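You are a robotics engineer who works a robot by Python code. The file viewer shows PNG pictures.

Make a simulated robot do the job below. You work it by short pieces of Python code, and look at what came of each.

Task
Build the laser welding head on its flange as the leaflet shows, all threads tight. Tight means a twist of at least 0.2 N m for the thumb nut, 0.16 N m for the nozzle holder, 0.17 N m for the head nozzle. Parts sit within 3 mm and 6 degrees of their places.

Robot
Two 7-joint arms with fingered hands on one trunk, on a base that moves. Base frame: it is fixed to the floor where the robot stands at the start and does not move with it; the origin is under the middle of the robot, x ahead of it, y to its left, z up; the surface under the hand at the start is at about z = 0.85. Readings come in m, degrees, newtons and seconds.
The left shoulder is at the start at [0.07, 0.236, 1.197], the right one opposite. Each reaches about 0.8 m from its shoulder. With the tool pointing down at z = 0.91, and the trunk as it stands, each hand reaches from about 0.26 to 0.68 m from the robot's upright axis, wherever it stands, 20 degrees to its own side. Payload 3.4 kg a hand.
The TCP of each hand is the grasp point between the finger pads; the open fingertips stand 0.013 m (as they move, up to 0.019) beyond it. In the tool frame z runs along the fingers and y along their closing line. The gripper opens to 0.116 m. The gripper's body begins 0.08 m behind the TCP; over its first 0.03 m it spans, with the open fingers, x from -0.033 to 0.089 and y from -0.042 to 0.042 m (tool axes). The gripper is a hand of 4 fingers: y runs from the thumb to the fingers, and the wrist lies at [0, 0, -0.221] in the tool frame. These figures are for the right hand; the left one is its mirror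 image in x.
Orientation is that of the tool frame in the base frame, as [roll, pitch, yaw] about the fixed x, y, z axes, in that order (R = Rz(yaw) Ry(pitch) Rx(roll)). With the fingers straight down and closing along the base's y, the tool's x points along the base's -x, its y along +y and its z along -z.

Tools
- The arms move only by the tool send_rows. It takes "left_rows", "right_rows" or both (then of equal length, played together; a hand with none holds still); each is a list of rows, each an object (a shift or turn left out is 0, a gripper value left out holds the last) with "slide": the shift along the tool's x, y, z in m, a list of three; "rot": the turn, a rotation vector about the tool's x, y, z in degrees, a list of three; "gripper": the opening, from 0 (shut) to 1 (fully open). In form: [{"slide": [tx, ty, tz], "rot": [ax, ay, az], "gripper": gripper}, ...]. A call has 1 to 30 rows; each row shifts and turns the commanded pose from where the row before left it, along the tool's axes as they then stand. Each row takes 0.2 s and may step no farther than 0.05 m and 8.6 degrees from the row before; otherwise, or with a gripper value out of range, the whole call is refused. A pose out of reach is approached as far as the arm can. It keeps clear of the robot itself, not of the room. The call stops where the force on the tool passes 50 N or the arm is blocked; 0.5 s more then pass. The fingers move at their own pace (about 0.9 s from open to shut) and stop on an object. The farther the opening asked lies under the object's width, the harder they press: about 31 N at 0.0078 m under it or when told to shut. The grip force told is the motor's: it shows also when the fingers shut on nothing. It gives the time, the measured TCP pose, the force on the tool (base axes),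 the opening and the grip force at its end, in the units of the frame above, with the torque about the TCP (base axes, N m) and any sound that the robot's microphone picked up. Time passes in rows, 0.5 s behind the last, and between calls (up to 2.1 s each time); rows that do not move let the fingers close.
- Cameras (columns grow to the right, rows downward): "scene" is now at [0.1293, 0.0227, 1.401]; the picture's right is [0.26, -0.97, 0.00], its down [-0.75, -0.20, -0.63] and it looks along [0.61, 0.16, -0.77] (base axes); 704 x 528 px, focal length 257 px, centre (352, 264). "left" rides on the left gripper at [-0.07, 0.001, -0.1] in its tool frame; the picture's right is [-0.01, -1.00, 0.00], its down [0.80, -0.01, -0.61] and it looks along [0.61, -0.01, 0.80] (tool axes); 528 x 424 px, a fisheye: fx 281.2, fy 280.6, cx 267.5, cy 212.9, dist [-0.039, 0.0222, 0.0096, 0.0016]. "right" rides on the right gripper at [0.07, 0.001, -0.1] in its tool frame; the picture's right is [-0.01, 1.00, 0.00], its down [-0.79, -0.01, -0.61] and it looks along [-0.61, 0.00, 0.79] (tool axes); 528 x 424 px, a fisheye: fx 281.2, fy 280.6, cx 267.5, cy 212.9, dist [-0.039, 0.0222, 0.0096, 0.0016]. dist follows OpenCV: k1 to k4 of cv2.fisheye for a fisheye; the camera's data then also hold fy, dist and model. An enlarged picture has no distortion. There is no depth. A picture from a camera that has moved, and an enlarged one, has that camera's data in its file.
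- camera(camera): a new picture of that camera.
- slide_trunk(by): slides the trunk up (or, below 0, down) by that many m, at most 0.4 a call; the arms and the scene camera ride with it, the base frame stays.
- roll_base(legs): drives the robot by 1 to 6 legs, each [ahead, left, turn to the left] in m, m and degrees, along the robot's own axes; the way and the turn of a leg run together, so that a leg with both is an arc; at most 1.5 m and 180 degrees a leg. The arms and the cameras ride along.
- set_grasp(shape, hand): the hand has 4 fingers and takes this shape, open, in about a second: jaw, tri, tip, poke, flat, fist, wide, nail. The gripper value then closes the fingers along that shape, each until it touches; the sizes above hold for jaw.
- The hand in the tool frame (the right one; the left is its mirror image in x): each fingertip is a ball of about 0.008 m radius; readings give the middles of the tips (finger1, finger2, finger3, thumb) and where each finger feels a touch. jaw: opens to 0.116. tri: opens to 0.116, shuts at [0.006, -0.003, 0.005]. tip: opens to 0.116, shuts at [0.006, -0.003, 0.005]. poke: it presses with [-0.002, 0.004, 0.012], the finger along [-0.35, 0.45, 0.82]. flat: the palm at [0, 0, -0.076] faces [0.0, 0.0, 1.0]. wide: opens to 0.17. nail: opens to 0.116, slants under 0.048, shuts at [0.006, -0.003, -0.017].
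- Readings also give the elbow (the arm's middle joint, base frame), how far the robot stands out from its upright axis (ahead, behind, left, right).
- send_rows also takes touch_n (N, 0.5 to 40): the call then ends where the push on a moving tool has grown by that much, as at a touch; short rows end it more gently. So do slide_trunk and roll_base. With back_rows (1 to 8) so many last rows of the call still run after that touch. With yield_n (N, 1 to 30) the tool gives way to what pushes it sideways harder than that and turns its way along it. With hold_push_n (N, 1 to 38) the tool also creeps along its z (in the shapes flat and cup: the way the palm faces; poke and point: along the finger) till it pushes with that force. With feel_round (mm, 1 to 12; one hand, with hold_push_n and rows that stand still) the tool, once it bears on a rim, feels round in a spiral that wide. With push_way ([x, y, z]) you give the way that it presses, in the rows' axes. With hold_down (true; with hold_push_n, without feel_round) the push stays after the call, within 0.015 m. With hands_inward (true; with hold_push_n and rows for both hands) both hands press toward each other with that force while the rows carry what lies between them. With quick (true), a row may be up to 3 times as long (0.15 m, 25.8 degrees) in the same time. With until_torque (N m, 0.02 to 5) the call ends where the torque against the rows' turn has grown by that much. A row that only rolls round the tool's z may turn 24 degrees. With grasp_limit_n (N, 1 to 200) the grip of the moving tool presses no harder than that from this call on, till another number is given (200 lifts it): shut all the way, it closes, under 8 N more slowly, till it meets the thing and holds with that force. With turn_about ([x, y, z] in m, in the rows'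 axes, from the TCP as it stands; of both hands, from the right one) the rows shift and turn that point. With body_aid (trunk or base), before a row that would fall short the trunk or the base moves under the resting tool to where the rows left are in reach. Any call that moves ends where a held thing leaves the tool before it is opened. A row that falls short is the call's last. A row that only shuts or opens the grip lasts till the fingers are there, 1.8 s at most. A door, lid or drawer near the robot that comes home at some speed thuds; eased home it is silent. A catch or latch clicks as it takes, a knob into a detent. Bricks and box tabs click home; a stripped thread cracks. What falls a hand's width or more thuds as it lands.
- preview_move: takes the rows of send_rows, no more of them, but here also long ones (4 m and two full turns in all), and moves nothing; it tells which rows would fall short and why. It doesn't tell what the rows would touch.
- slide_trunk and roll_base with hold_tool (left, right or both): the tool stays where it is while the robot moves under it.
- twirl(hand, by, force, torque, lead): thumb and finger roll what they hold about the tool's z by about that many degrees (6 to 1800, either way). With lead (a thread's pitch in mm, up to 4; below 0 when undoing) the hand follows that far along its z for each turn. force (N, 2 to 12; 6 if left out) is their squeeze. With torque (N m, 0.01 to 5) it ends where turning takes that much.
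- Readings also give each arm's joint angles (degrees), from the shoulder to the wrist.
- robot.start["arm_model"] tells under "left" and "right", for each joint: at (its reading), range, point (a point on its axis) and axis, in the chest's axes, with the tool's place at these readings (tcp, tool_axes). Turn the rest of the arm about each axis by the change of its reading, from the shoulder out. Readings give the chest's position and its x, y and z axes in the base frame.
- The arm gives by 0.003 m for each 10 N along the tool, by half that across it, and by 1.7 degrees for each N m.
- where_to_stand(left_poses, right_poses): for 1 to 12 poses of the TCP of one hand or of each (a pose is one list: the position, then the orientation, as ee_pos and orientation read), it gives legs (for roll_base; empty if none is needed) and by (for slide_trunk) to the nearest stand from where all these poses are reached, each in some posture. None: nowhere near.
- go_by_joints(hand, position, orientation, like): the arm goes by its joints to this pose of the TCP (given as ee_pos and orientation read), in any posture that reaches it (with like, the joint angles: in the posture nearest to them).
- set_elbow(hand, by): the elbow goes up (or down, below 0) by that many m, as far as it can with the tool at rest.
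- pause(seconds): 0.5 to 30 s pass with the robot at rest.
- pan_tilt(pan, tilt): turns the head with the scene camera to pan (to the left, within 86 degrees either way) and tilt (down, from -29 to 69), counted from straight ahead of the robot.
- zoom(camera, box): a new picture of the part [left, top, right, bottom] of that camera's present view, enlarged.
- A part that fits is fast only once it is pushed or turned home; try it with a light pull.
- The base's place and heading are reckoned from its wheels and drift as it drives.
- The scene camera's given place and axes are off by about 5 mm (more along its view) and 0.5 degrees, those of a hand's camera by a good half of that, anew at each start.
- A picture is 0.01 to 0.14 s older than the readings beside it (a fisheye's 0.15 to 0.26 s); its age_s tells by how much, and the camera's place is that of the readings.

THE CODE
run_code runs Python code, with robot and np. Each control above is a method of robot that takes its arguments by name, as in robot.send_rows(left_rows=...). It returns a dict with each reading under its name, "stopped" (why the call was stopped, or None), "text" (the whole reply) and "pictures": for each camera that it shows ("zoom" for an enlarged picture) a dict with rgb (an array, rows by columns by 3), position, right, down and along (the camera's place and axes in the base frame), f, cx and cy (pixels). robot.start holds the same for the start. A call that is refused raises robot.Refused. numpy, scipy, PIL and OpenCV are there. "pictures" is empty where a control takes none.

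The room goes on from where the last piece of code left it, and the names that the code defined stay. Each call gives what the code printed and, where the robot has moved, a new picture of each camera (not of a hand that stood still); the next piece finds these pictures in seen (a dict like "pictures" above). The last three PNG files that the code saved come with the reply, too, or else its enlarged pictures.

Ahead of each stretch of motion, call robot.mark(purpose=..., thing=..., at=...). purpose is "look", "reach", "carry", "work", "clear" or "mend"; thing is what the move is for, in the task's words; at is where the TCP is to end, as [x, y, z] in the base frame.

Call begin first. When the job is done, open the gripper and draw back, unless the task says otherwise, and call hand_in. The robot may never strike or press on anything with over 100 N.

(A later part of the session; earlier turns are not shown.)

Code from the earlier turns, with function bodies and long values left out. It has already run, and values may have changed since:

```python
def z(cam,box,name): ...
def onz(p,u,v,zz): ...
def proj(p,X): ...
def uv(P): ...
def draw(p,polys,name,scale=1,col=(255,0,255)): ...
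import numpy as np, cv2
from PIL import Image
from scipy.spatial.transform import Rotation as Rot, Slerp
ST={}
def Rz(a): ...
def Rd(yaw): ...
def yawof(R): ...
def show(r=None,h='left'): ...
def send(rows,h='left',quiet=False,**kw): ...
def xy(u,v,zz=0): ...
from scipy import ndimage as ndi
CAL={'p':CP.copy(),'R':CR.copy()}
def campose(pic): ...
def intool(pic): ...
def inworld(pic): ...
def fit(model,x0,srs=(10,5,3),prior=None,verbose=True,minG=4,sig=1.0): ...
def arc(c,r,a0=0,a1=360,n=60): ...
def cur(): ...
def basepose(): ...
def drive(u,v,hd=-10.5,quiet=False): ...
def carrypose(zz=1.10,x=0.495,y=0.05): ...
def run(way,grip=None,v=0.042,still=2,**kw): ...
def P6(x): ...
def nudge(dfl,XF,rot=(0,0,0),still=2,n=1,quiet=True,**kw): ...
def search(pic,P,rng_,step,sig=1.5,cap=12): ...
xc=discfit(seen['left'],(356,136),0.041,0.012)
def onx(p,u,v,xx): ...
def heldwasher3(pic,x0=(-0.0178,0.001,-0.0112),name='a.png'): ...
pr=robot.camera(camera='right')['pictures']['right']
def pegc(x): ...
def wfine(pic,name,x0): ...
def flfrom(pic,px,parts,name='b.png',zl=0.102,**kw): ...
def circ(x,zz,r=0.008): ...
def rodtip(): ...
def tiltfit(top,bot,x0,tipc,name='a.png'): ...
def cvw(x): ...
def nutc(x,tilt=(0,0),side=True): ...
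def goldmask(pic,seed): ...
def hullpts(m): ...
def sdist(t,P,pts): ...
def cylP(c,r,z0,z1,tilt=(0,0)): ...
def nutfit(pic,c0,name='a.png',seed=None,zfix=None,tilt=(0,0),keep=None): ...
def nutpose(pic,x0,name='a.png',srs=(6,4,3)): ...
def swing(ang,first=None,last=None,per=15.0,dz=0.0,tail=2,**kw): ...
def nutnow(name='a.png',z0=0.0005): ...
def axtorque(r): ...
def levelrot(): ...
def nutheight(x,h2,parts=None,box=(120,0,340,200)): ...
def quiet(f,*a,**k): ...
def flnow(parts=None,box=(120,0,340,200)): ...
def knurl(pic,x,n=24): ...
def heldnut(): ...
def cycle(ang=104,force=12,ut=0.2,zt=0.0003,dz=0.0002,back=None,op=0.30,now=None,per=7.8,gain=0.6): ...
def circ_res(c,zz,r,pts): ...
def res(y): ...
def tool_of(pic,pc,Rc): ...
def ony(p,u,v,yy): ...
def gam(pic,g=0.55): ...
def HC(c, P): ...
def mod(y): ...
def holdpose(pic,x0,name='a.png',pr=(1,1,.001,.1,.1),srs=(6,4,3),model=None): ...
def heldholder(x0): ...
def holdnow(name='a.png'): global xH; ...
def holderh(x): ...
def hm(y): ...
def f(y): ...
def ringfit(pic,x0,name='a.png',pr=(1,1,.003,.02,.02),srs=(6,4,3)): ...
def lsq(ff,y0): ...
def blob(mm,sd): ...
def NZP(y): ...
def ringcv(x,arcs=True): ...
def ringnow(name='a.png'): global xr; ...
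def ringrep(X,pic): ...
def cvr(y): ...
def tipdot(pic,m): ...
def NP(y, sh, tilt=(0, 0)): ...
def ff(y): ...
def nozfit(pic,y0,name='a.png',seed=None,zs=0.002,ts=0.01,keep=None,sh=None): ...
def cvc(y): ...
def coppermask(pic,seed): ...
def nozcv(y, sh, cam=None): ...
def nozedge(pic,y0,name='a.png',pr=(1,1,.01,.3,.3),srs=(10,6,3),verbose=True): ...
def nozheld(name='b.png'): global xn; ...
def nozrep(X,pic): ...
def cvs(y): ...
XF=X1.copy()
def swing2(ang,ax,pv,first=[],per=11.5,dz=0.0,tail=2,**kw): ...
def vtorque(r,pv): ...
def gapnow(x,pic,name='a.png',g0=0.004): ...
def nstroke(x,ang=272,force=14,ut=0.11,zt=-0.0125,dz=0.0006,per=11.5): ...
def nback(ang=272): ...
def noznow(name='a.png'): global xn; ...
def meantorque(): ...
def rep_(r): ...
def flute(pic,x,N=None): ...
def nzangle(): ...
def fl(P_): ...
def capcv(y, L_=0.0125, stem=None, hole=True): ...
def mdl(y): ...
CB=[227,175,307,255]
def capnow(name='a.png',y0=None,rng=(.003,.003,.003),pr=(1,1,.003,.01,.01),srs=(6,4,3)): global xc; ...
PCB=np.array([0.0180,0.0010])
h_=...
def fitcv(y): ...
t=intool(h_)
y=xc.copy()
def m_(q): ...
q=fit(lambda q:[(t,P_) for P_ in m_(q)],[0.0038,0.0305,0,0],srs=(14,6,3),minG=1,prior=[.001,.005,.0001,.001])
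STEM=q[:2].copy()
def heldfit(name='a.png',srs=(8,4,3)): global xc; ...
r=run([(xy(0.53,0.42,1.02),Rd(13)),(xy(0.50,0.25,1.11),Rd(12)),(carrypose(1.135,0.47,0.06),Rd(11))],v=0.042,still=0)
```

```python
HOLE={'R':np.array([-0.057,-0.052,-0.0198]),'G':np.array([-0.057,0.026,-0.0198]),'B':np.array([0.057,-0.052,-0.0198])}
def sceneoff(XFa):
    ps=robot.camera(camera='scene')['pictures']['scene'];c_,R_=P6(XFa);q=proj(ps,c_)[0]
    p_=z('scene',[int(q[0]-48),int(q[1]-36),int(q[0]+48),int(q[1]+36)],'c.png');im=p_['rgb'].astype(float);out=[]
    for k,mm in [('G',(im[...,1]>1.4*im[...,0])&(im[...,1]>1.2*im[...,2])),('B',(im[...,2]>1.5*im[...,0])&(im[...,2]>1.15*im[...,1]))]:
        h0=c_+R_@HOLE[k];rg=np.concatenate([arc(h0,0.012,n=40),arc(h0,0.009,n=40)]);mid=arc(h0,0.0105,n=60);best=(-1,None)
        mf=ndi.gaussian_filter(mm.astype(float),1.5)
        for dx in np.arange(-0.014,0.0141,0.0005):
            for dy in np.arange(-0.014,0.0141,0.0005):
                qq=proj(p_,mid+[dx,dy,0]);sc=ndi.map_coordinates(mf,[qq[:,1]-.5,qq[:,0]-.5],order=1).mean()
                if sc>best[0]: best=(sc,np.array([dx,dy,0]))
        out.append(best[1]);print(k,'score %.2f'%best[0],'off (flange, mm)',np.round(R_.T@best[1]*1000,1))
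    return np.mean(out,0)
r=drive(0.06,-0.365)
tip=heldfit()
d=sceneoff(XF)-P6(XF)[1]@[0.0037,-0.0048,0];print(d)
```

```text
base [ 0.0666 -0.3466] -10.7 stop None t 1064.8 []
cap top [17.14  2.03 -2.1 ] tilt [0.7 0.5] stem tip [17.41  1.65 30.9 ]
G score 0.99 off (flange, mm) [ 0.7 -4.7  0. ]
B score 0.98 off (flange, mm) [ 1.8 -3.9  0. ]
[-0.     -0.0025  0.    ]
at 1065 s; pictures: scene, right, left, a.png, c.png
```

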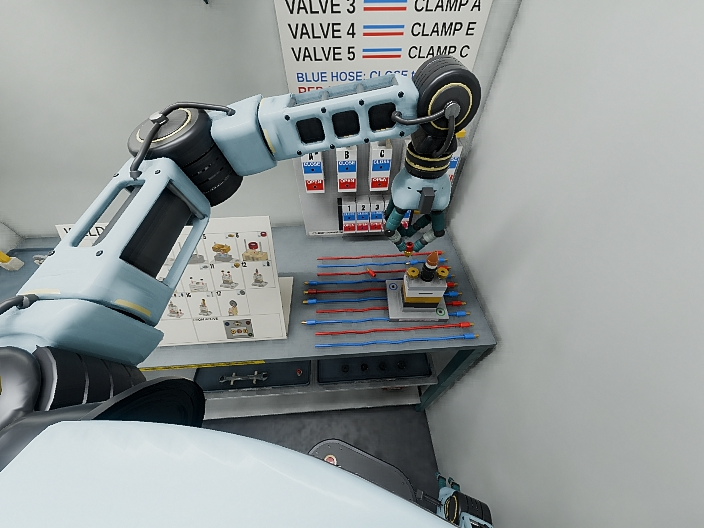

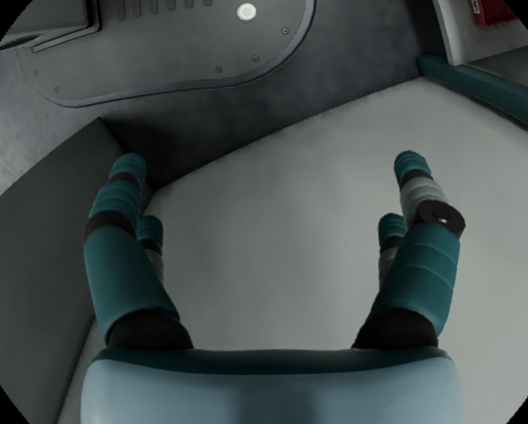

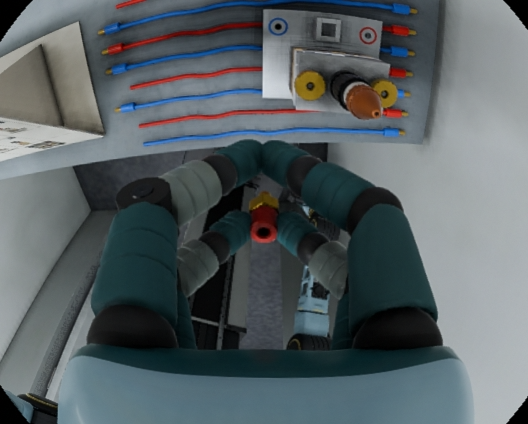

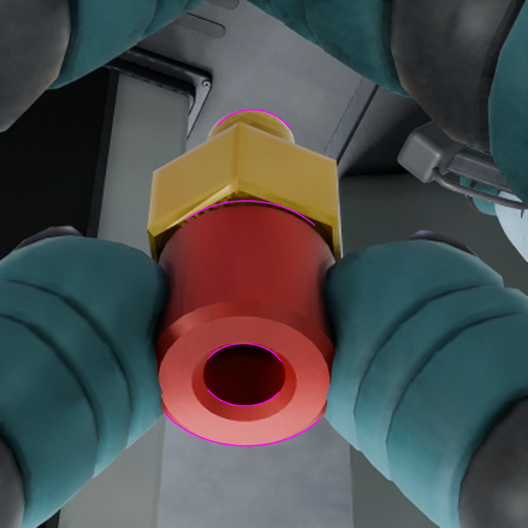

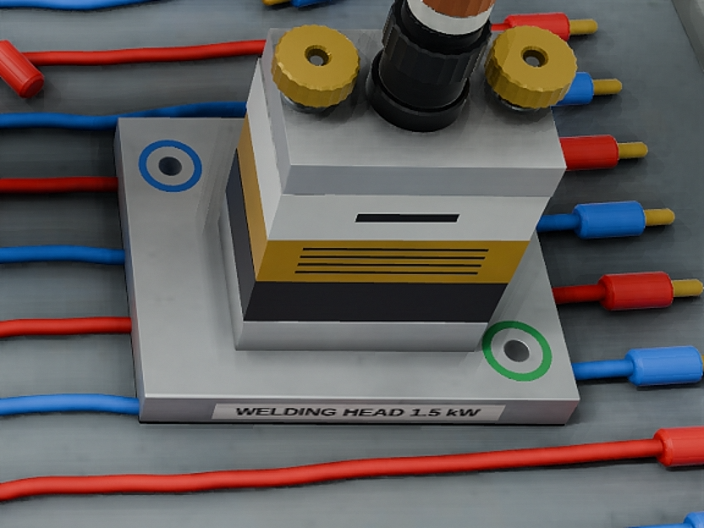

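```python
XF[:2]+=d[:2];XF[2]=0.8892;XF[3]=100.4
c_,R_=P6(XF);R=Rd(10.4)
def tw(p_,R=R): return c_+R_@np.array(p_)-R@tip
pc,Rc=cur();print(R_.T@(pc+Rc@tip-c_))
way=[(tw([-0.025,-0.052,0.208]),R),(tw([-0.057,-0.066,0.16]),R),(tw([-0.057,-0.062,0.04]),R),(tw([-0.057,-0.056,-0.008]),R)]
robot.mark(purpose='carry',thing='red fitting',at=[float(a) for a in tw([-0.057,-0.052,-0.031])])
r=run(way,v=0.032)
tip=heldfit('b.png')
hf=z('left',[150,100,350,300],'a.png')
```

```text
[0.0712 0.0431 0.2128]
  q end [ 74. -23. -94.   2. -87.  79. -68.] q2max 23 q1min 74 q4max 88 q5min -93 q6max 100 q7 -68..-2 elbow vmax -0.209 err 0.0716 leaf 0.238
   14 left hand would fall short: row 6, 7, 8 (row 6: the arm is stretched; short by 0.012 m and 0.0 degrees; no clear posture reaches the last pose from here; it does with the base 0.1 m ahead and 0.0 to the left; it does with the tool turned by [-17.0, -25.0, 0.0] degrees about the base axes; with body_aid the robot looks for a place from which the rows are in reach)
NOT RUN
cap top [17.11  2.03 -2.13] tilt [0.7 0.5] stem tip [17.39  1.65 30.87]
at 1065 s; pictures: scene, b.png, a.png
```

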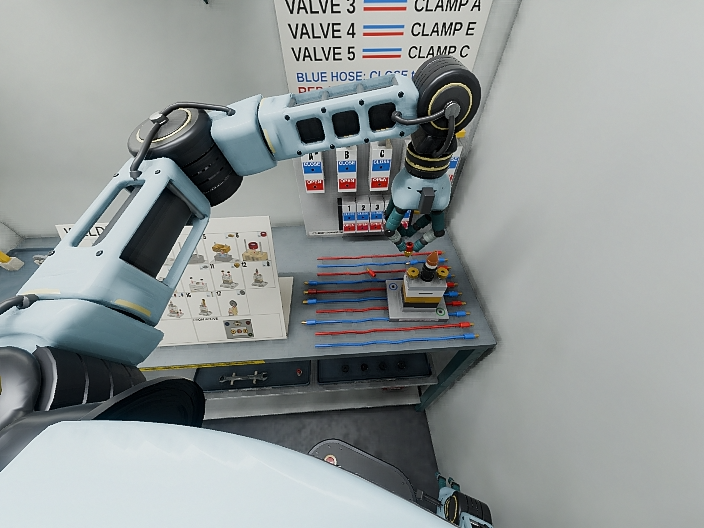

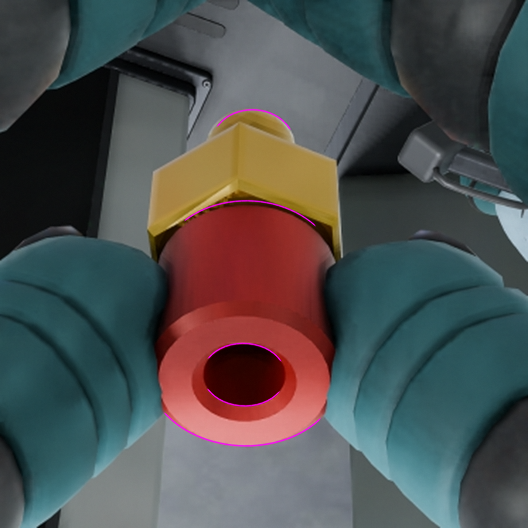

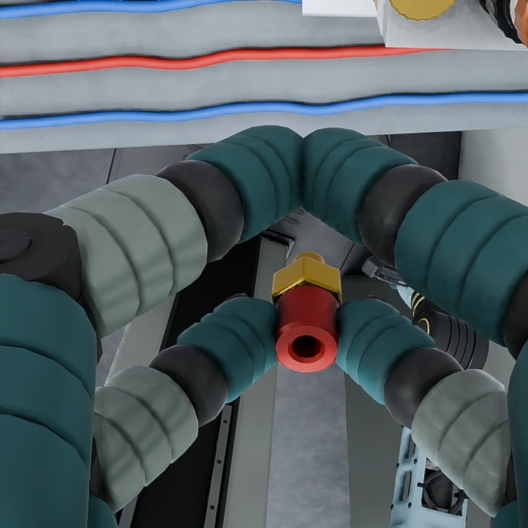

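```python
am=robot.start['arm_model']['left'];print({k:np.round(v_,3).tolist() for k,v_ in am.items()})
print(ST['stands out'],ST['chest position'],ST['right_ee_pos'],ST['right_elbow'])
Tg=tw([-0.057,-0.056,-0.031])
def poses(T,R): return [*map(float,T),*map(float,Rot.from_matrix(R).as_euler('xyz',degrees=True))]
print(robot.where_to_stand(left_poses=[poses(Tg,R),poses(tw([-0.057,-0.066,0.16]),R)])['text'])
pz=z('scene',[280,330,560,528],'a.png')
pr=robot.camera(camera='right')['pictures']['right'];Image.fromarray(pr['rgb']).resize((1056,848)).save('b.png')
```

```text
Traceback (most recent call last):
  File "code351", line 1, in <module>
    am=robot.start['arm_model']['left'];print({k:np.round(v_,3).tolist() for k,v_ in am.items()})
                                                 ~~~~~~~~^^^^^^
numpy._core._exceptions._UFuncOutputCastingError: Cannot cast ufunc 'multiply' output from dtype('float64') to dtype('bool') with casting rule 'same_kind'
at 1065 s; pictures: none, as the robot has not moved
```

```python
print(np.round(am['point'],3).tolist(),np.round(am['tcp'],3),am['range'])
print(ST['stands out'],ST['chest position'],ST['right_ee_pos'],ST['right_elbow'])
Tg=tw([-0.057,-0.056,-0.031])
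def poses(T,R): return [*map(float,T),*map(float,Rot.from_matrix(R).as_euler('xyz',degrees=True))]
print(robot.where_to_stand(left_poses=[poses(Tg,R),poses(tw([-0.057,-0.066,0.16]),R)])['text'])
pz=z('scene',[280,330,560,528],'a.png')
pr=robot.camera(camera='right')['pictures']['right'];Image.fromarray(pr['rgb']).resize((1056,848)).save('b.png')
```

```text
[[0.067, 0.167, 0.001], [0.067, 0.234, 0.001], [0.067, 0.316, -0.0], [0.092, 0.508, 0.01], [0.182, 0.503, 0.056], [0.355, 0.436, 0.146], [0.356, 0.436, 0.091]] [ 0.356  0.436 -0.076] [[-66.0, 170.0], [-23.0, 147.0], [-147.0, 147.0], [2.0, 144.0], [-164.0, 164.0], [-115.0, 115.0], [-172.0, 172.0]]
[0.564, 0.263, 0.383, 0.291] [0.1532, -0.3192, 1.2522] [0.2676, -0.567, 0.4854] [0.1378, -0.5475, 0.9771]
legs: [[0.075, -0.075, 0.0], [0.0, 0.0, -15.0]]
by: 0.0
at 1065 s; pictures: scene, a.png, b.png
```

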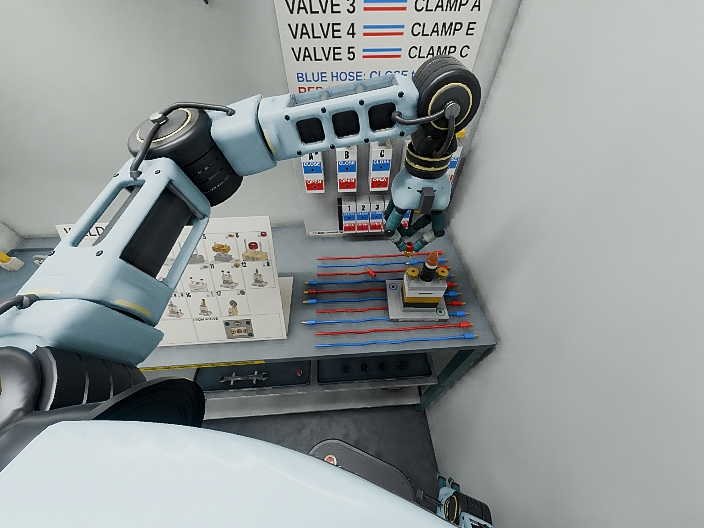

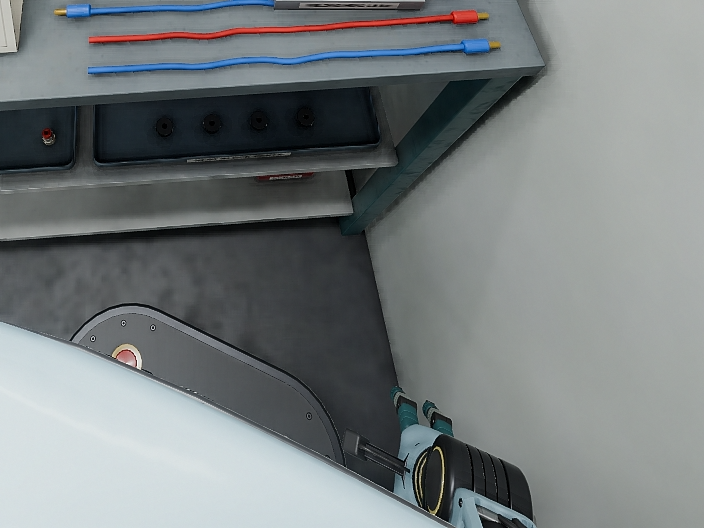

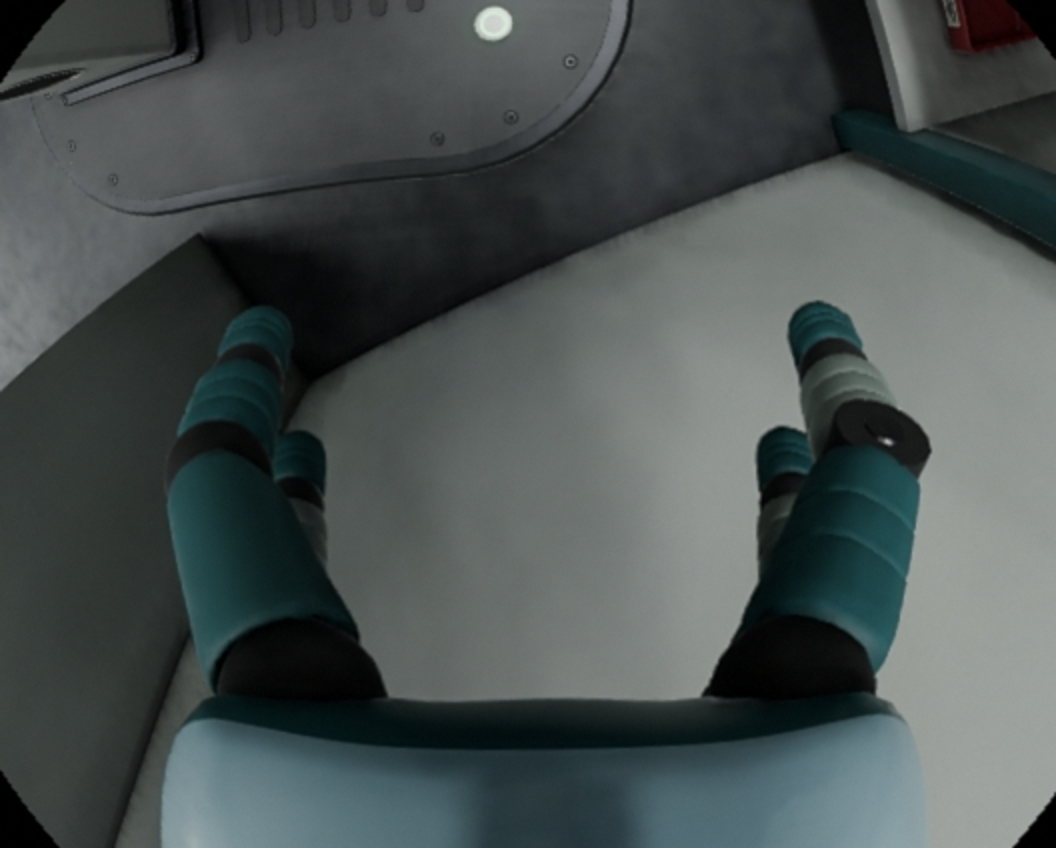

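```python
Pb_,hb=basepose()
def inrob(P_): return np.round(Rz(-hb)@(P_-Pb_),3)
for zz in (0.08,0.15,0.22):
    print('base top at',zz,[inrob(onz(pz,*px,zz))[:2].tolist() for px in [(70,340),(100,311),(135,303),(200,332),(295,378),(330,420),(345,462)]])
    print('   right cam',[inrob(onz(pr,px[0]/2,px[1]/2,zz))[:2].tolist() for px in [(632,20),(590,108),(500,162),(150,213),(50,160),(30,100)]])
print('wall foot scene',[uv(onz(pz,*px,0))[:2] for px in [(366,235),(396,385)]])
print('wall foot right cam',[uv(onz(pr,px[0]/2,px[1]/2,0))[:2] for px in [(845,153),(600,245),(312,380)]])
print('dark box corner',[uv(onz(pr,px[0]/2,px[1]/2,0))[:2] for px in [(198,235),(250,305)]])
print('leg foot',[uv(onz(pz,*px,0))[:2] for px in [(342,234),(364,233)]])
for zz in (0.1,0.15,0.2): print('low shelf front at',zz,uv(onz(pz,200,226,zz))[:2])
print('bench front',uv(onz(pz,250,88,0.85))[:2])
print('right hand',uv(ST['right_ee_pos']),inrob(np.array(ST['right_ee_pos'])),'elbow',uv(ST['right_elbow']),inrob(np.array(ST['right_elbow'])))
```

```text
base top at 0.08 [[0.131, 0.239], [0.187, 0.209], [0.221, 0.157], [0.225, 0.035], [0.226, -0.134], [0.196, -0.201], [0.155, -0.234]]
   right cam [[0.239, -0.108], [0.205, -0.191], [0.126, -0.242], [-0.254, -0.248], [-0.387, -0.157], [-0.396, -0.083]]
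base top at 0.15 [[0.131, 0.228], [0.184, 0.2], [0.216, 0.151], [0.22, 0.035], [0.221, -0.126], [0.192, -0.189], [0.154, -0.221]]
   right cam [[0.228, -0.114], [0.198, -0.186], [0.13, -0.23], [-0.197, -0.235], [-0.312, -0.156], [-0.319, -0.092]]
base top at 0.22 [[0.13, 0.218], [0.181, 0.191], [0.211, 0.144], [0.215, 0.035], [0.216, -0.117], [0.188, -0.177], [0.152, -0.208]]
   right cam [[0.217, -0.12], [0.192, -0.181], [0.134, -0.217], [-0.14, -0.222], [-0.236, -0.156], [-0.243, -0.102]]
wall foot scene [array([ 0.4245, -0.757 ]), array([ 0.1922, -0.7519])]
wall foot right cam [array([ 0.4276, -0.7594]), array([ 0.1189, -0.7606]), array([-0.2822, -0.7558])]
dark box corner [array([-0.2919, -0.5111]), array([-0.289 , -0.6254])]
leg foot [array([ 0.4294, -0.7098]), array([ 0.4282, -0.7539])]
low shelf front at 0.1 [ 0.4433 -0.4253]
low shelf front at 0.15 [ 0.434  -0.4234]
low shelf front at 0.2 [ 0.4248 -0.4215]
bench front [ 0.417  -0.4541]
right hand [ 0.1117 -0.6169  0.4854] [ 0.158 -0.224  0.485] elbow [-0.0086 -0.5645  0.9771] [ 0.027 -0.229  0.977]
at 1065 s; pictures: none, as the robot has not moved
```

```python
r=drive(0.118,-0.362,hd=-20.5)
tip=heldfit()
d=sceneoff(XF)-P6(XF)[1]@[0.0037,-0.0048,0];print(d)
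pc,Rc=cur();print(fl(pc+Rc@tip),yawof(Rc));show()
```

```text
base [ 0.1127 -0.3598] -21.2 stop None t 1066.9 []
cap top [17.09  2.03 -2.12] tilt [0.6 0.4] stem tip [17.34  1.67 30.87]
G score 0.99 off (flange, mm) [ 4.1 -5.3  0. ]
B score 0.98 off (flange, mm) [ 5.3 -4.5  0. ]
[-0.0001  0.001   0.    ]
[-16.3  20.6 211.6] 0.3410451234535475
t 1066.9 stop None | p [ 0.6607 -0.4348  1.1347] yaw 0.40 z [-0.0035  0.0017 -1.    ] F [0.2, 0.5, -0.5] T [-0.02, 0.02, 0.05] gap 0.0006 gf 9.8
   q [99.3, 23.6, -83.7, 89.7, -81.2, 100.0, -1.3] elb [0.6222, -0.139, 1.2961] base [0.202, -0.3184, -21.2] chest z 1.2526
   > left_touch: [-, [0.019, 0.0071, 0.0044], [0.0188, -0.0061, 0.0038], -]
at 1067 s; pictures: scene, right, left, a.png, c.png
```

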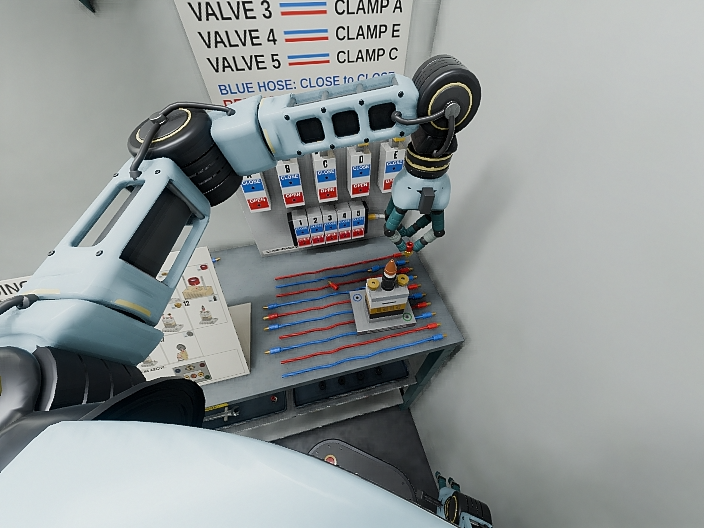

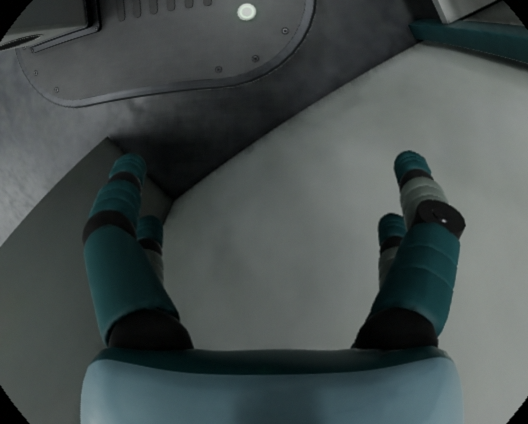

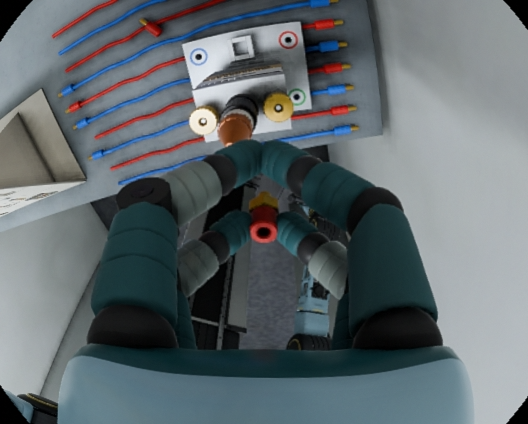

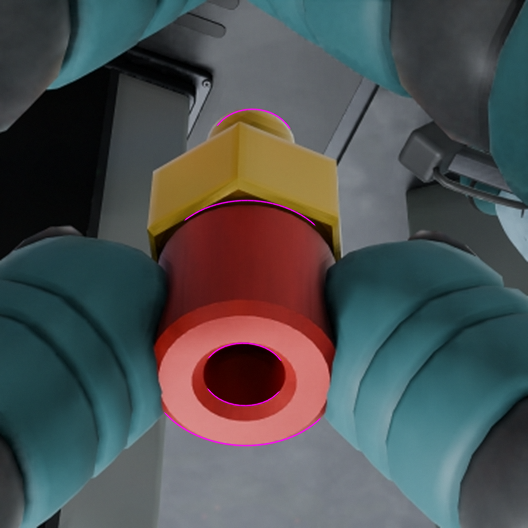

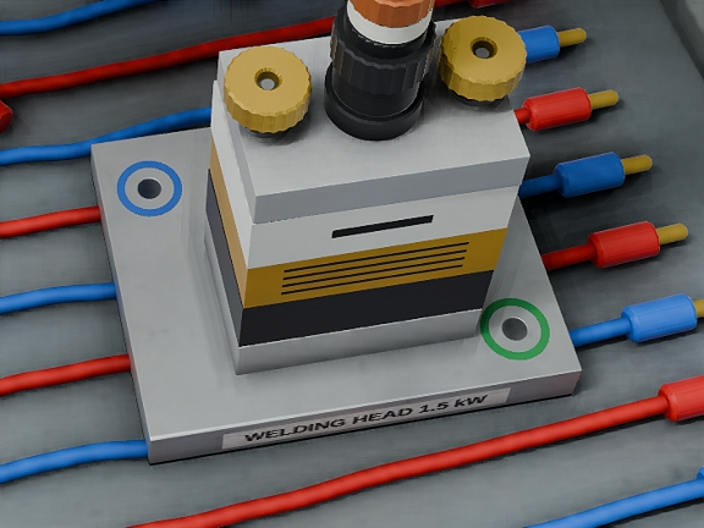

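```python
XF[:2]+=d[:2];c_,R_=P6(XF)
way=[(tw([-0.045,-0.045,0.208]),R),(tw([-0.057,-0.064,0.16]),R),(tw([-0.057,-0.061,0.04]),R),(tw([-0.057,-0.056,-0.008]),R)]
r=run(way,v=0.030)
tip=heldfit('b.png')
hf=z('left',[150,100,350,300],'a.png')
```

```text
q end [ 80.  13. -96.  61. -95.  78.  -9.] q2max 23 q1min 80 q4max 89 q5min -95 q6max 100 q7 -10..-1 elbow vmax -0.297 err 0.0000 leaf 0.321
   12 every row is in reach
t 1069.8 stop None | p [ 0.7443 -0.4584  0.9123] yaw 10.20 z [-0.0017 -0.0003 -1.    ] F [0.6, -0.6, 0.1] T [-0.03, 0.02, 0.02] gap 0.0006 gf 10.0
   q [79.2, 12.6, -95.2, 60.3, -95.6, 78.2, -9.9] elb [0.6149, -0.1899, 1.1986] base [0.202, -0.3184, -21.2] chest z 1.2534
   > left_mean force: [0.19, -0.25, -0.42]
   > left_touch: [-, [0.0188, 0.0073, 0.0039], [0.0182, -0.0058, 0.0039], -]
   > right_mean force: [0.35, 0.53, 0.13]
   > left joints allow a turn about the tool's z of: [160.0, -180.0]
   cam-pose [ 0.745  -0.4601  0.9129] yaw 10.36 z [ 0.001   0.0016 -1.    ]
cap top [17.4   1.95 -1.71] tilt [0.3 0.6] stem tip [17.75  1.77 31.29]
at 1070 s; pictures: scene, left, b.png, a.png
```

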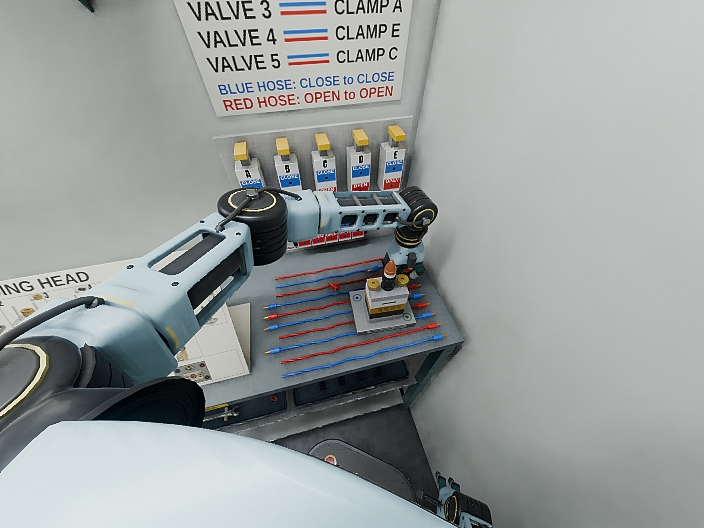

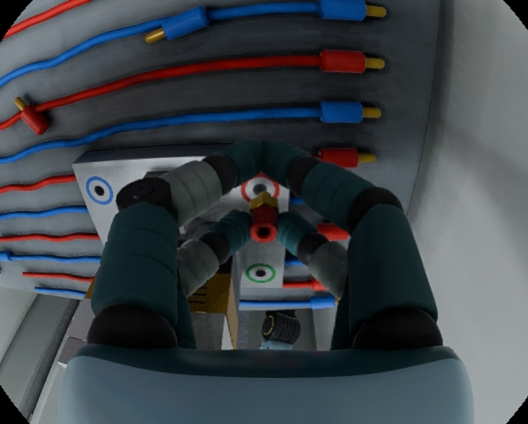

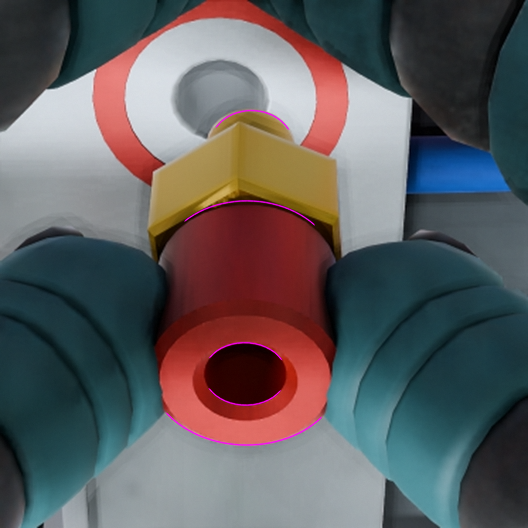

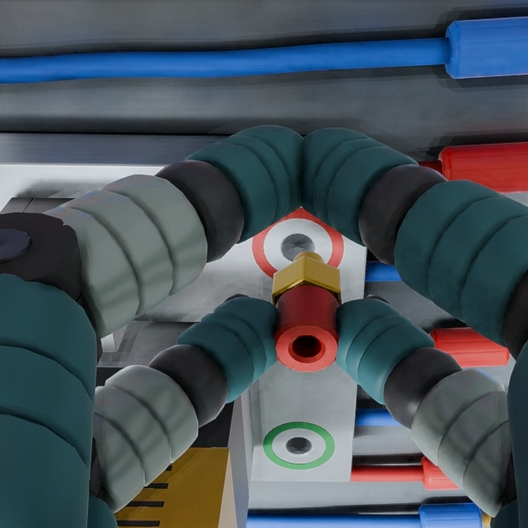

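```python
def holefit(key,box=(232,160,302,230),others=(),name='a.png'):
    pics=[z('left',list(box),name)];pc,Rc=campose(pics[0]);c_,R_=P6(XF);h0=Rc.T@(c_+R_@HOLE[key]-pc);Rt_=Rc.T@R_
    t=intool(pics[0]);ts=[]
    for k in others:
        q=proj(inworld(robot.camera(camera='left')['pictures']['left']),c_+R_@HOLE[k])[0];ts.append((k,intool(z('left',[int(q[0]-24),int(q[1]-24),int(q[0]+24),int(q[1]+24)],'c.png'))))
    def cv_(y):
        Rr_=Rt_@Rz(y[3]);ringp=lambda k,r_:(arc(HOLE[k]-HOLE[key],r_,n=60))@Rr_.T+y[:3]
        return [(t,ringp(key,r_)) for r_ in (0.009,0.012)]+[(tt,ringp(k,r_)) for k,tt in ts for r_ in (0.009,0.012)]
    y0=np.array([*h0,0.]);y0[:3]+=search(t,np.concatenate([m_[1] for m_ in cv_(y0)[:2]]),(.005,.005,0.002),(.0002,.0002,.001))
    y=fit(cv_,y0,srs=(12,5,3),minG=2,prior=[1,1,.003,1.0]);draw(t,[m_[1] for m_ in cv_(y)[:2]]+[arc([0,0,0],0.0042)@Rt_.T+y[:3]],name)
    d=Rt_.T@(y[:3]-tip);print('hole in tool',np.round(y[:3]*1000,2),'kin z %.1f'%(h0[2]*1000),'tip->hole (flange, mm)',np.round(d*1000,2));return d
d=holefit('R',others=('G','B'))
```

```text
fit [ 0.0222  0.0047  0.0429 -0.262 ] n 334 of 360 inl 0.84 med 0.46 px
hole in tool [22.25  4.74 42.94] kin z 43.5 tip->hole (flange, mm) [  2.99   4.48 -11.66]
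at 1070 s; pictures: c.png, a.png
```

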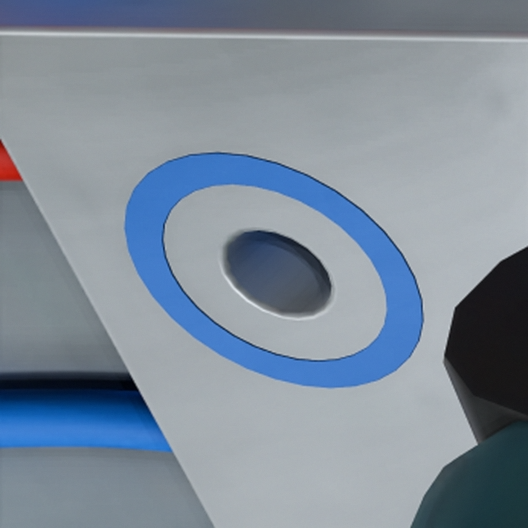

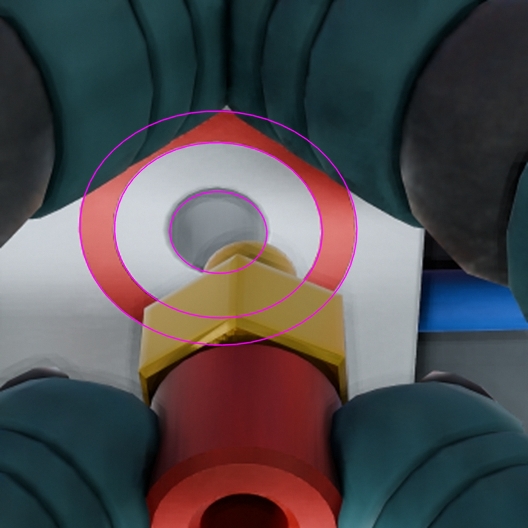

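```python
r=nudge([d[0]*0.85,d[1]*0.85,d[2]+0.0032],XF,n=3)
tip=heldfit('b.png');d=holefit('R',others=('G','B'));show()
```

```text
cap top [17.32  1.93 -1.81] tilt [0.  0.5] stem tip [17.61  1.91 31.19]
fit [ 0.0175  0.0024  0.0343 -0.3299] n 338 of 360 inl 0.70 med 0.61 px
hole in tool [17.46  2.44 34.32] kin z 34.6 tip->hole (flange, mm) [ 0.53 -0.15 -3.13]
t 1070.8 stop None | p [ 0.7414 -0.4577  0.9044] yaw 10.20 z [-0.0017 -0.0003 -1.    ] F [-0.2, 0.0, -0.4] T [-0.01, 0.0, -0.02] gap 0.0006 gf 9.7
   q [78.6, 13.3, -95.6, 61.8, -96.1, 77.4, -8.9] elb [0.616, -0.1865, 1.1954] base [0.202, -0.3184, -21.2] chest z 1.2534
   > left_mean force: [-0.18, -0.19, -0.57]
   > left_touch: [-, [0.019, 0.0074, 0.0038], [0.0181, -0.0063, 0.004], -]
   > right_mean force: [-0.34, 0.11, -0.04]
   > left joints allow a turn about the tool's z of: [160.0, -180.0]
at 1071 s; pictures: scene, left, b.png, c.png, a.png
```

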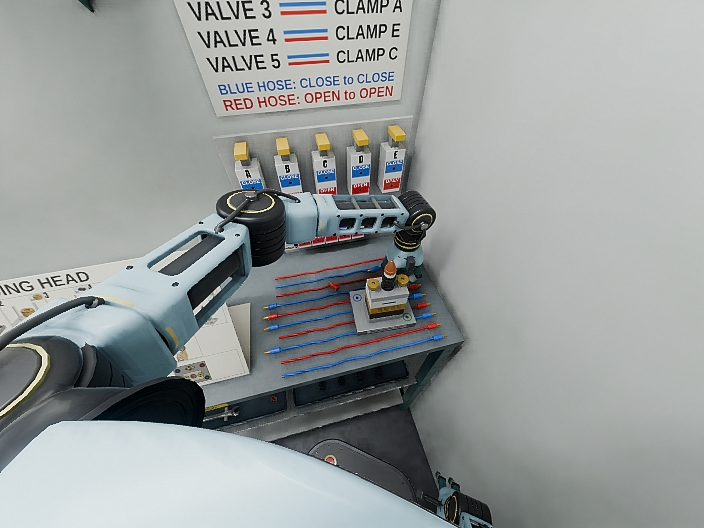

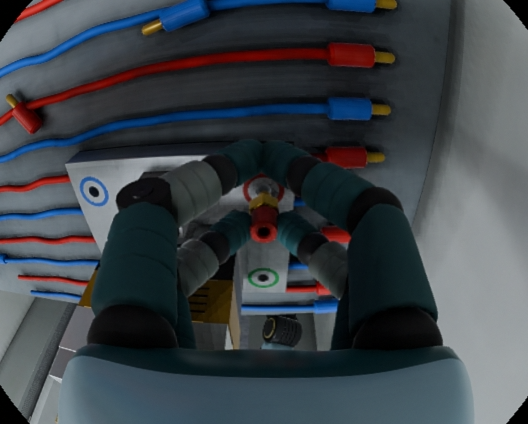

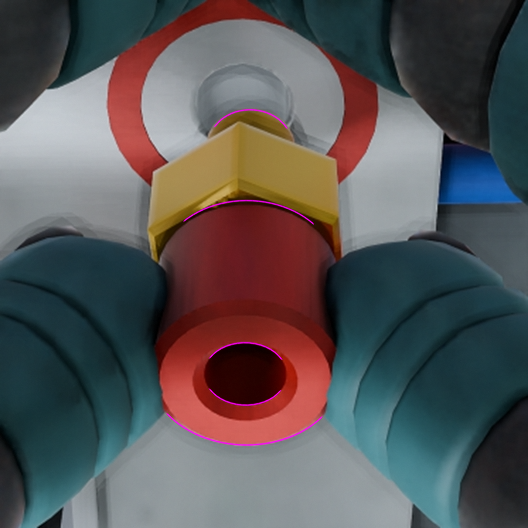

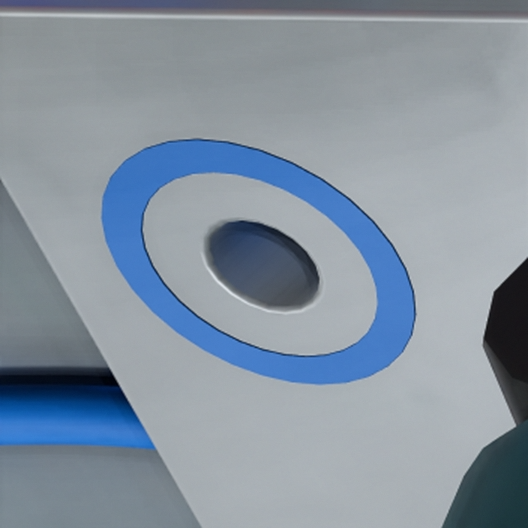

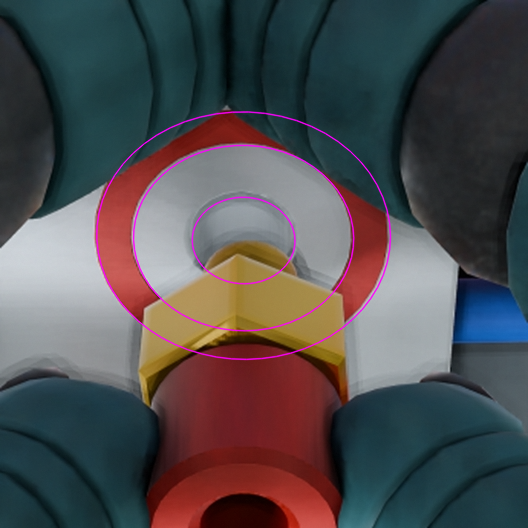

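```python
def insert(dxy,depth,touch=5,first=4):
    pc,Rc=cur();dn=Rc.T@[0,0,-1.];d0=Rc.T@P6(XF)[1]@[dxy[0],dxy[1],0]
    rows=[{'slide':(d0+dn*0.0005).tolist()}]+[{'slide':(dn*0.0012).tolist()}]*first;left_=depth-0.0005-first*0.0012
    n_=int(np.ceil(left_/0.002));rows+=[{'slide':(dn*left_/n_).tolist()}]*n_+[{},{}]
    return send(rows,touch_n=touch)
r=insert([0.0005,-0.0004],0.017)
tip=heldfit('b.png');d=holefit('R',others=('G','B'))
```

```text
t 1073.2 stop stopped in row 10 (left hand): the force on the tool changed by as much as was asked; the commanded pose now lies on the row's line, as far along as the tool got | p [ 0.7409 -0.4545  0.8976] yaw 10.20 z [ 0.0003 -0.0017 -1.    ] F [0.1, -0.9, -0.1] T [-0.03, -0.01, 0.03] gap 0.0006 gf 9.9
   q [77.9, 13.4, -95.9, 61.8, -96.5, 76.6, -8.9] elb [0.6134, -0.1854, 1.1918] base [0.202, -0.3184, -21.2] chest z 1.2533
   > left_touch: [-, [0.019, 0.0081, 0.0042], [0.0182, -0.0055, 0.0035], -]
   > left joints allow a turn about the tool's z of: [160.0, -180.0]
   > stopped in row 10 (left hand): the force on the tool changed by as much as was asked; the commanded pose now lies on the row's line, as far along as the tool got
cap top [17.23  2.34 -1.87] tilt [0.4 1.3] stem tip [17.97  2.13 31.12]
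fit [ 0.0175  0.0008  0.0253 -0.3465] n 337 of 360 inl 0.60 med 0.75 px
hole in tool [17.47  0.82 25.34] kin z 27.6 tip->hole (flange, mm) [-1.29 -0.49  5.78]
at 1073 s; pictures: scene, left, b.png, c.png, a.png
```

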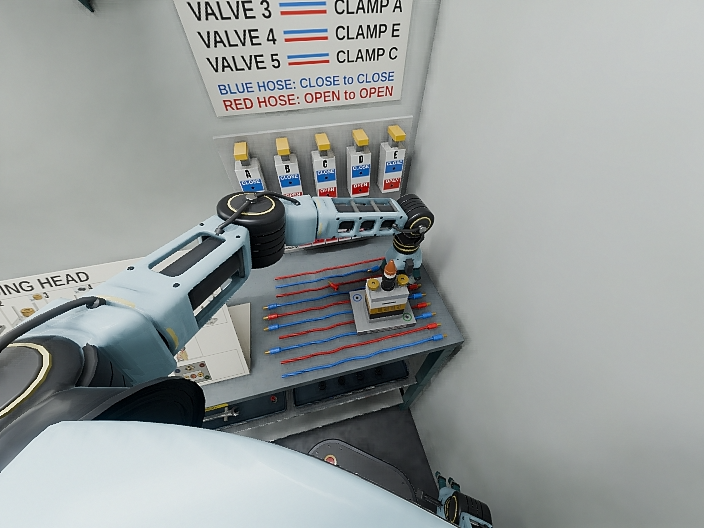

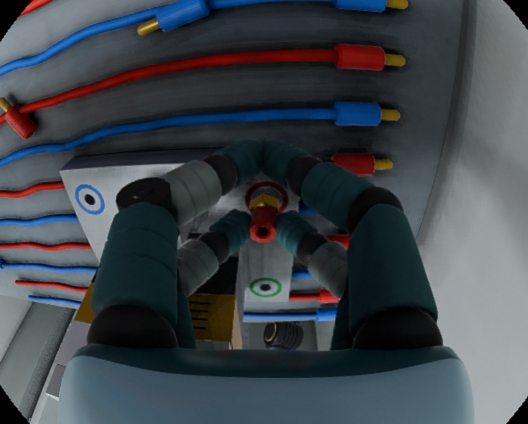

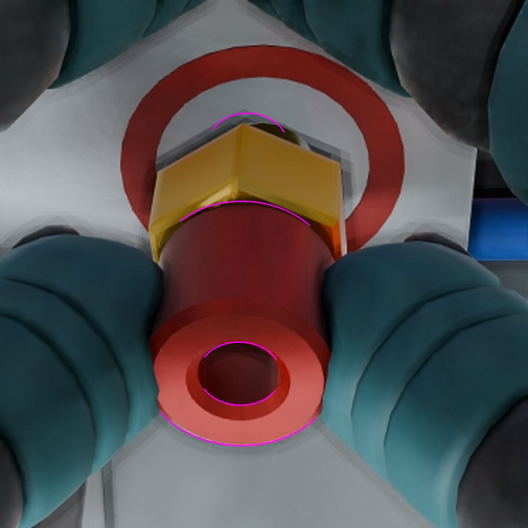

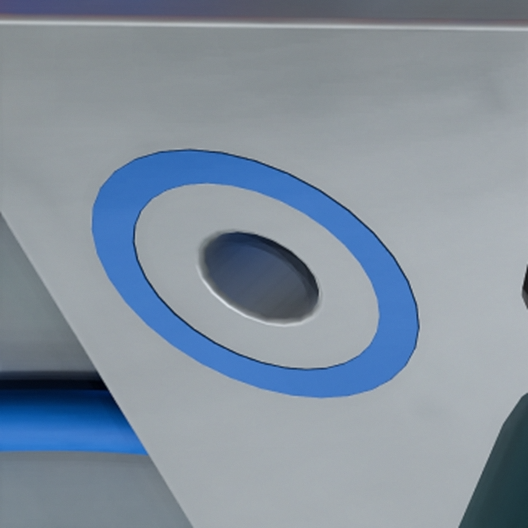

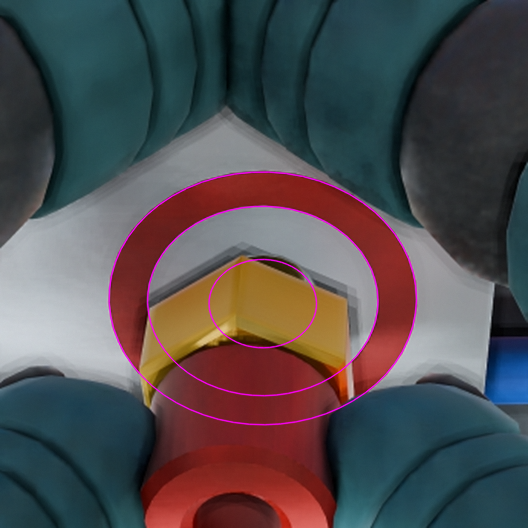

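```python
robot.mark(purpose='work',thing='red fitting',at=(np.array(ST['left_ee_pos'])-[0,0,0.007]).tolist())
pc,Rc=cur();dn=Rc.T@[0,0,-1.];d0=Rc.T@P6(XF)[1]@[-0.0011,-0.0003,0]
rows=[{'slide':d0.tolist(),'gripper':0.0},{}]+[{'slide':(dn*0.0014).tolist()}]*8+[{},{}]
r=send(rows,touch_n=14,grasp_limit_n=18)
tip=heldfit('b.png');d=holefit('R',others=('G','B'))
```

```text
t 1075.8 stop None | p [ 0.7406 -0.4568  0.8886] yaw 10.20 z [-0.0048 -0.0026 -1.    ] F [-1.0, 0.3, 5.5] T [0.02, 0.12, -0.02] gap 0.0008 gf 17.7
   q [76.9, 12.2, -96.1, 59.3, -96.5, 75.9, -10.2] elb [0.6097, -0.1891, 1.1873] base [0.202, -0.3184, -21.2] chest z 1.2529
   > left_mean force: [-1.12, -0.44, 5.37]
   > left_touch: [-, [0.0189, 0.0068, 0.0039], [0.018, -0.0049, 0.0046], -]
   > right_mean force: [0.23, 0.08, -0.01]
   > left joints allow a turn about the tool's z of: [160.0, -180.0]
   > heard: snap
cap top [17.22  2.3  -3.05] tilt [1.1 1.2] stem tip [17.94  1.69 29.94]
fit [ 0.0172  0.002   0.0184 -0.2786] n 332 of 360 inl 0.57 med 0.79 px
hole in tool [17.22  2.01 18.43] kin z 20.6 tip->hole (flange, mm) [ 0.34 -0.76 11.51]
at 1076 s; pictures: scene, left, b.png, c.png, a.png
```

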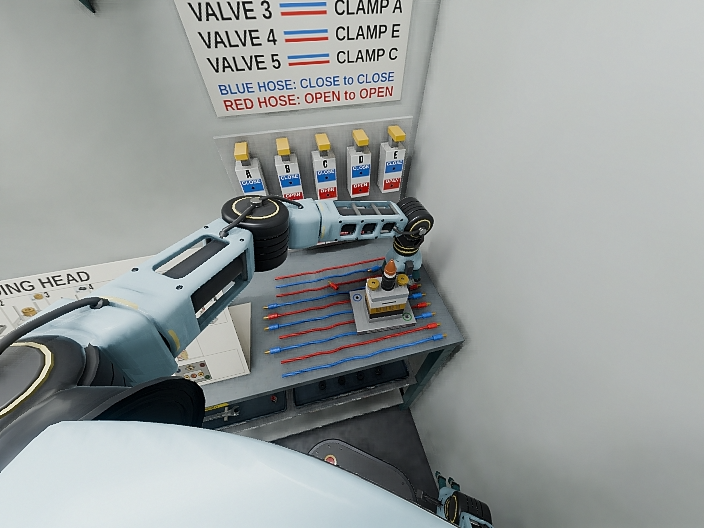

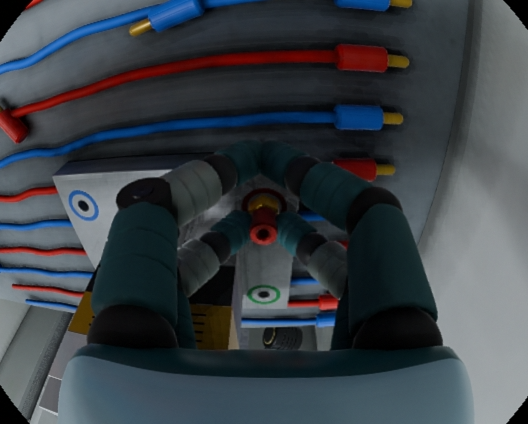

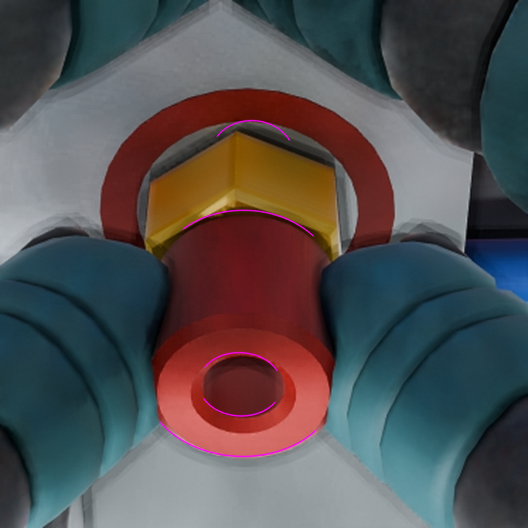

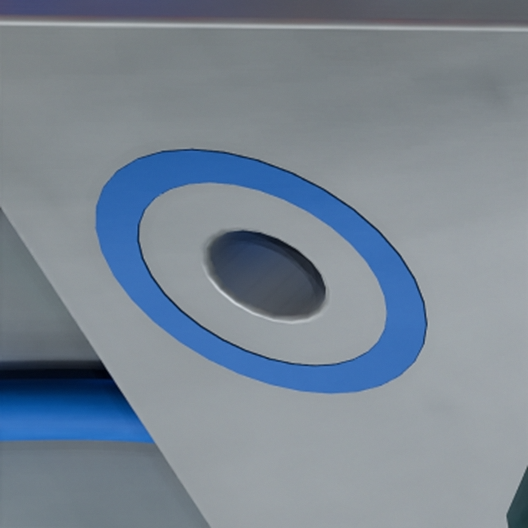

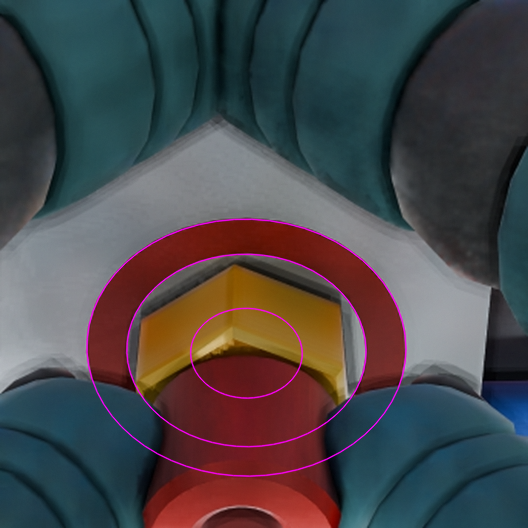

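```python
r=send([{'slide':[0,0,-0.0012]}]*3+[{},{}])
tip=heldfit('b.png');d=holefit('R',others=('G','B'))
```

```text
t 1076.9 stop None | p [ 0.7414 -0.4575  0.8903] yaw 10.20 z [-0.  0. -1.] F [-1.5, -0.5, 1.0] T [0.04, 0.01, -0.01] gap 0.0008 gf 17.8
   q [77.0, 12.4, -96.1, 59.7, -96.6, 76.0, -9.9] elb [0.6139, -0.1909, 1.1882] base [0.202, -0.3183, -21.2] chest z 1.254
   > left_mean force: [-1.93, -0.13, 1.31]
   > left_touch: [-, [0.019, 0.0082, 0.0044], [0.0175, -0.0046, 0.0043], -]
   > right_mean force: [0.2, -0.2, -0.17]
   > left joints allow a turn about the tool's z of: [160.0, -180.0]
cap top [17.38  2.08 -2.61] tilt [0.2 0.2] stem tip [17.48  1.95 30.39]
fit [ 0.0173  0.002   0.0191 -0.2648] n 333 of 360 inl 0.65 med 0.66 px
hole in tool [17.34  2.   19.1 ] kin z 19.9 tip->hole (flange, mm) [ 0.07 -0.15 11.29]
at 1077 s; pictures: scene, b.png, c.png, a.png
```

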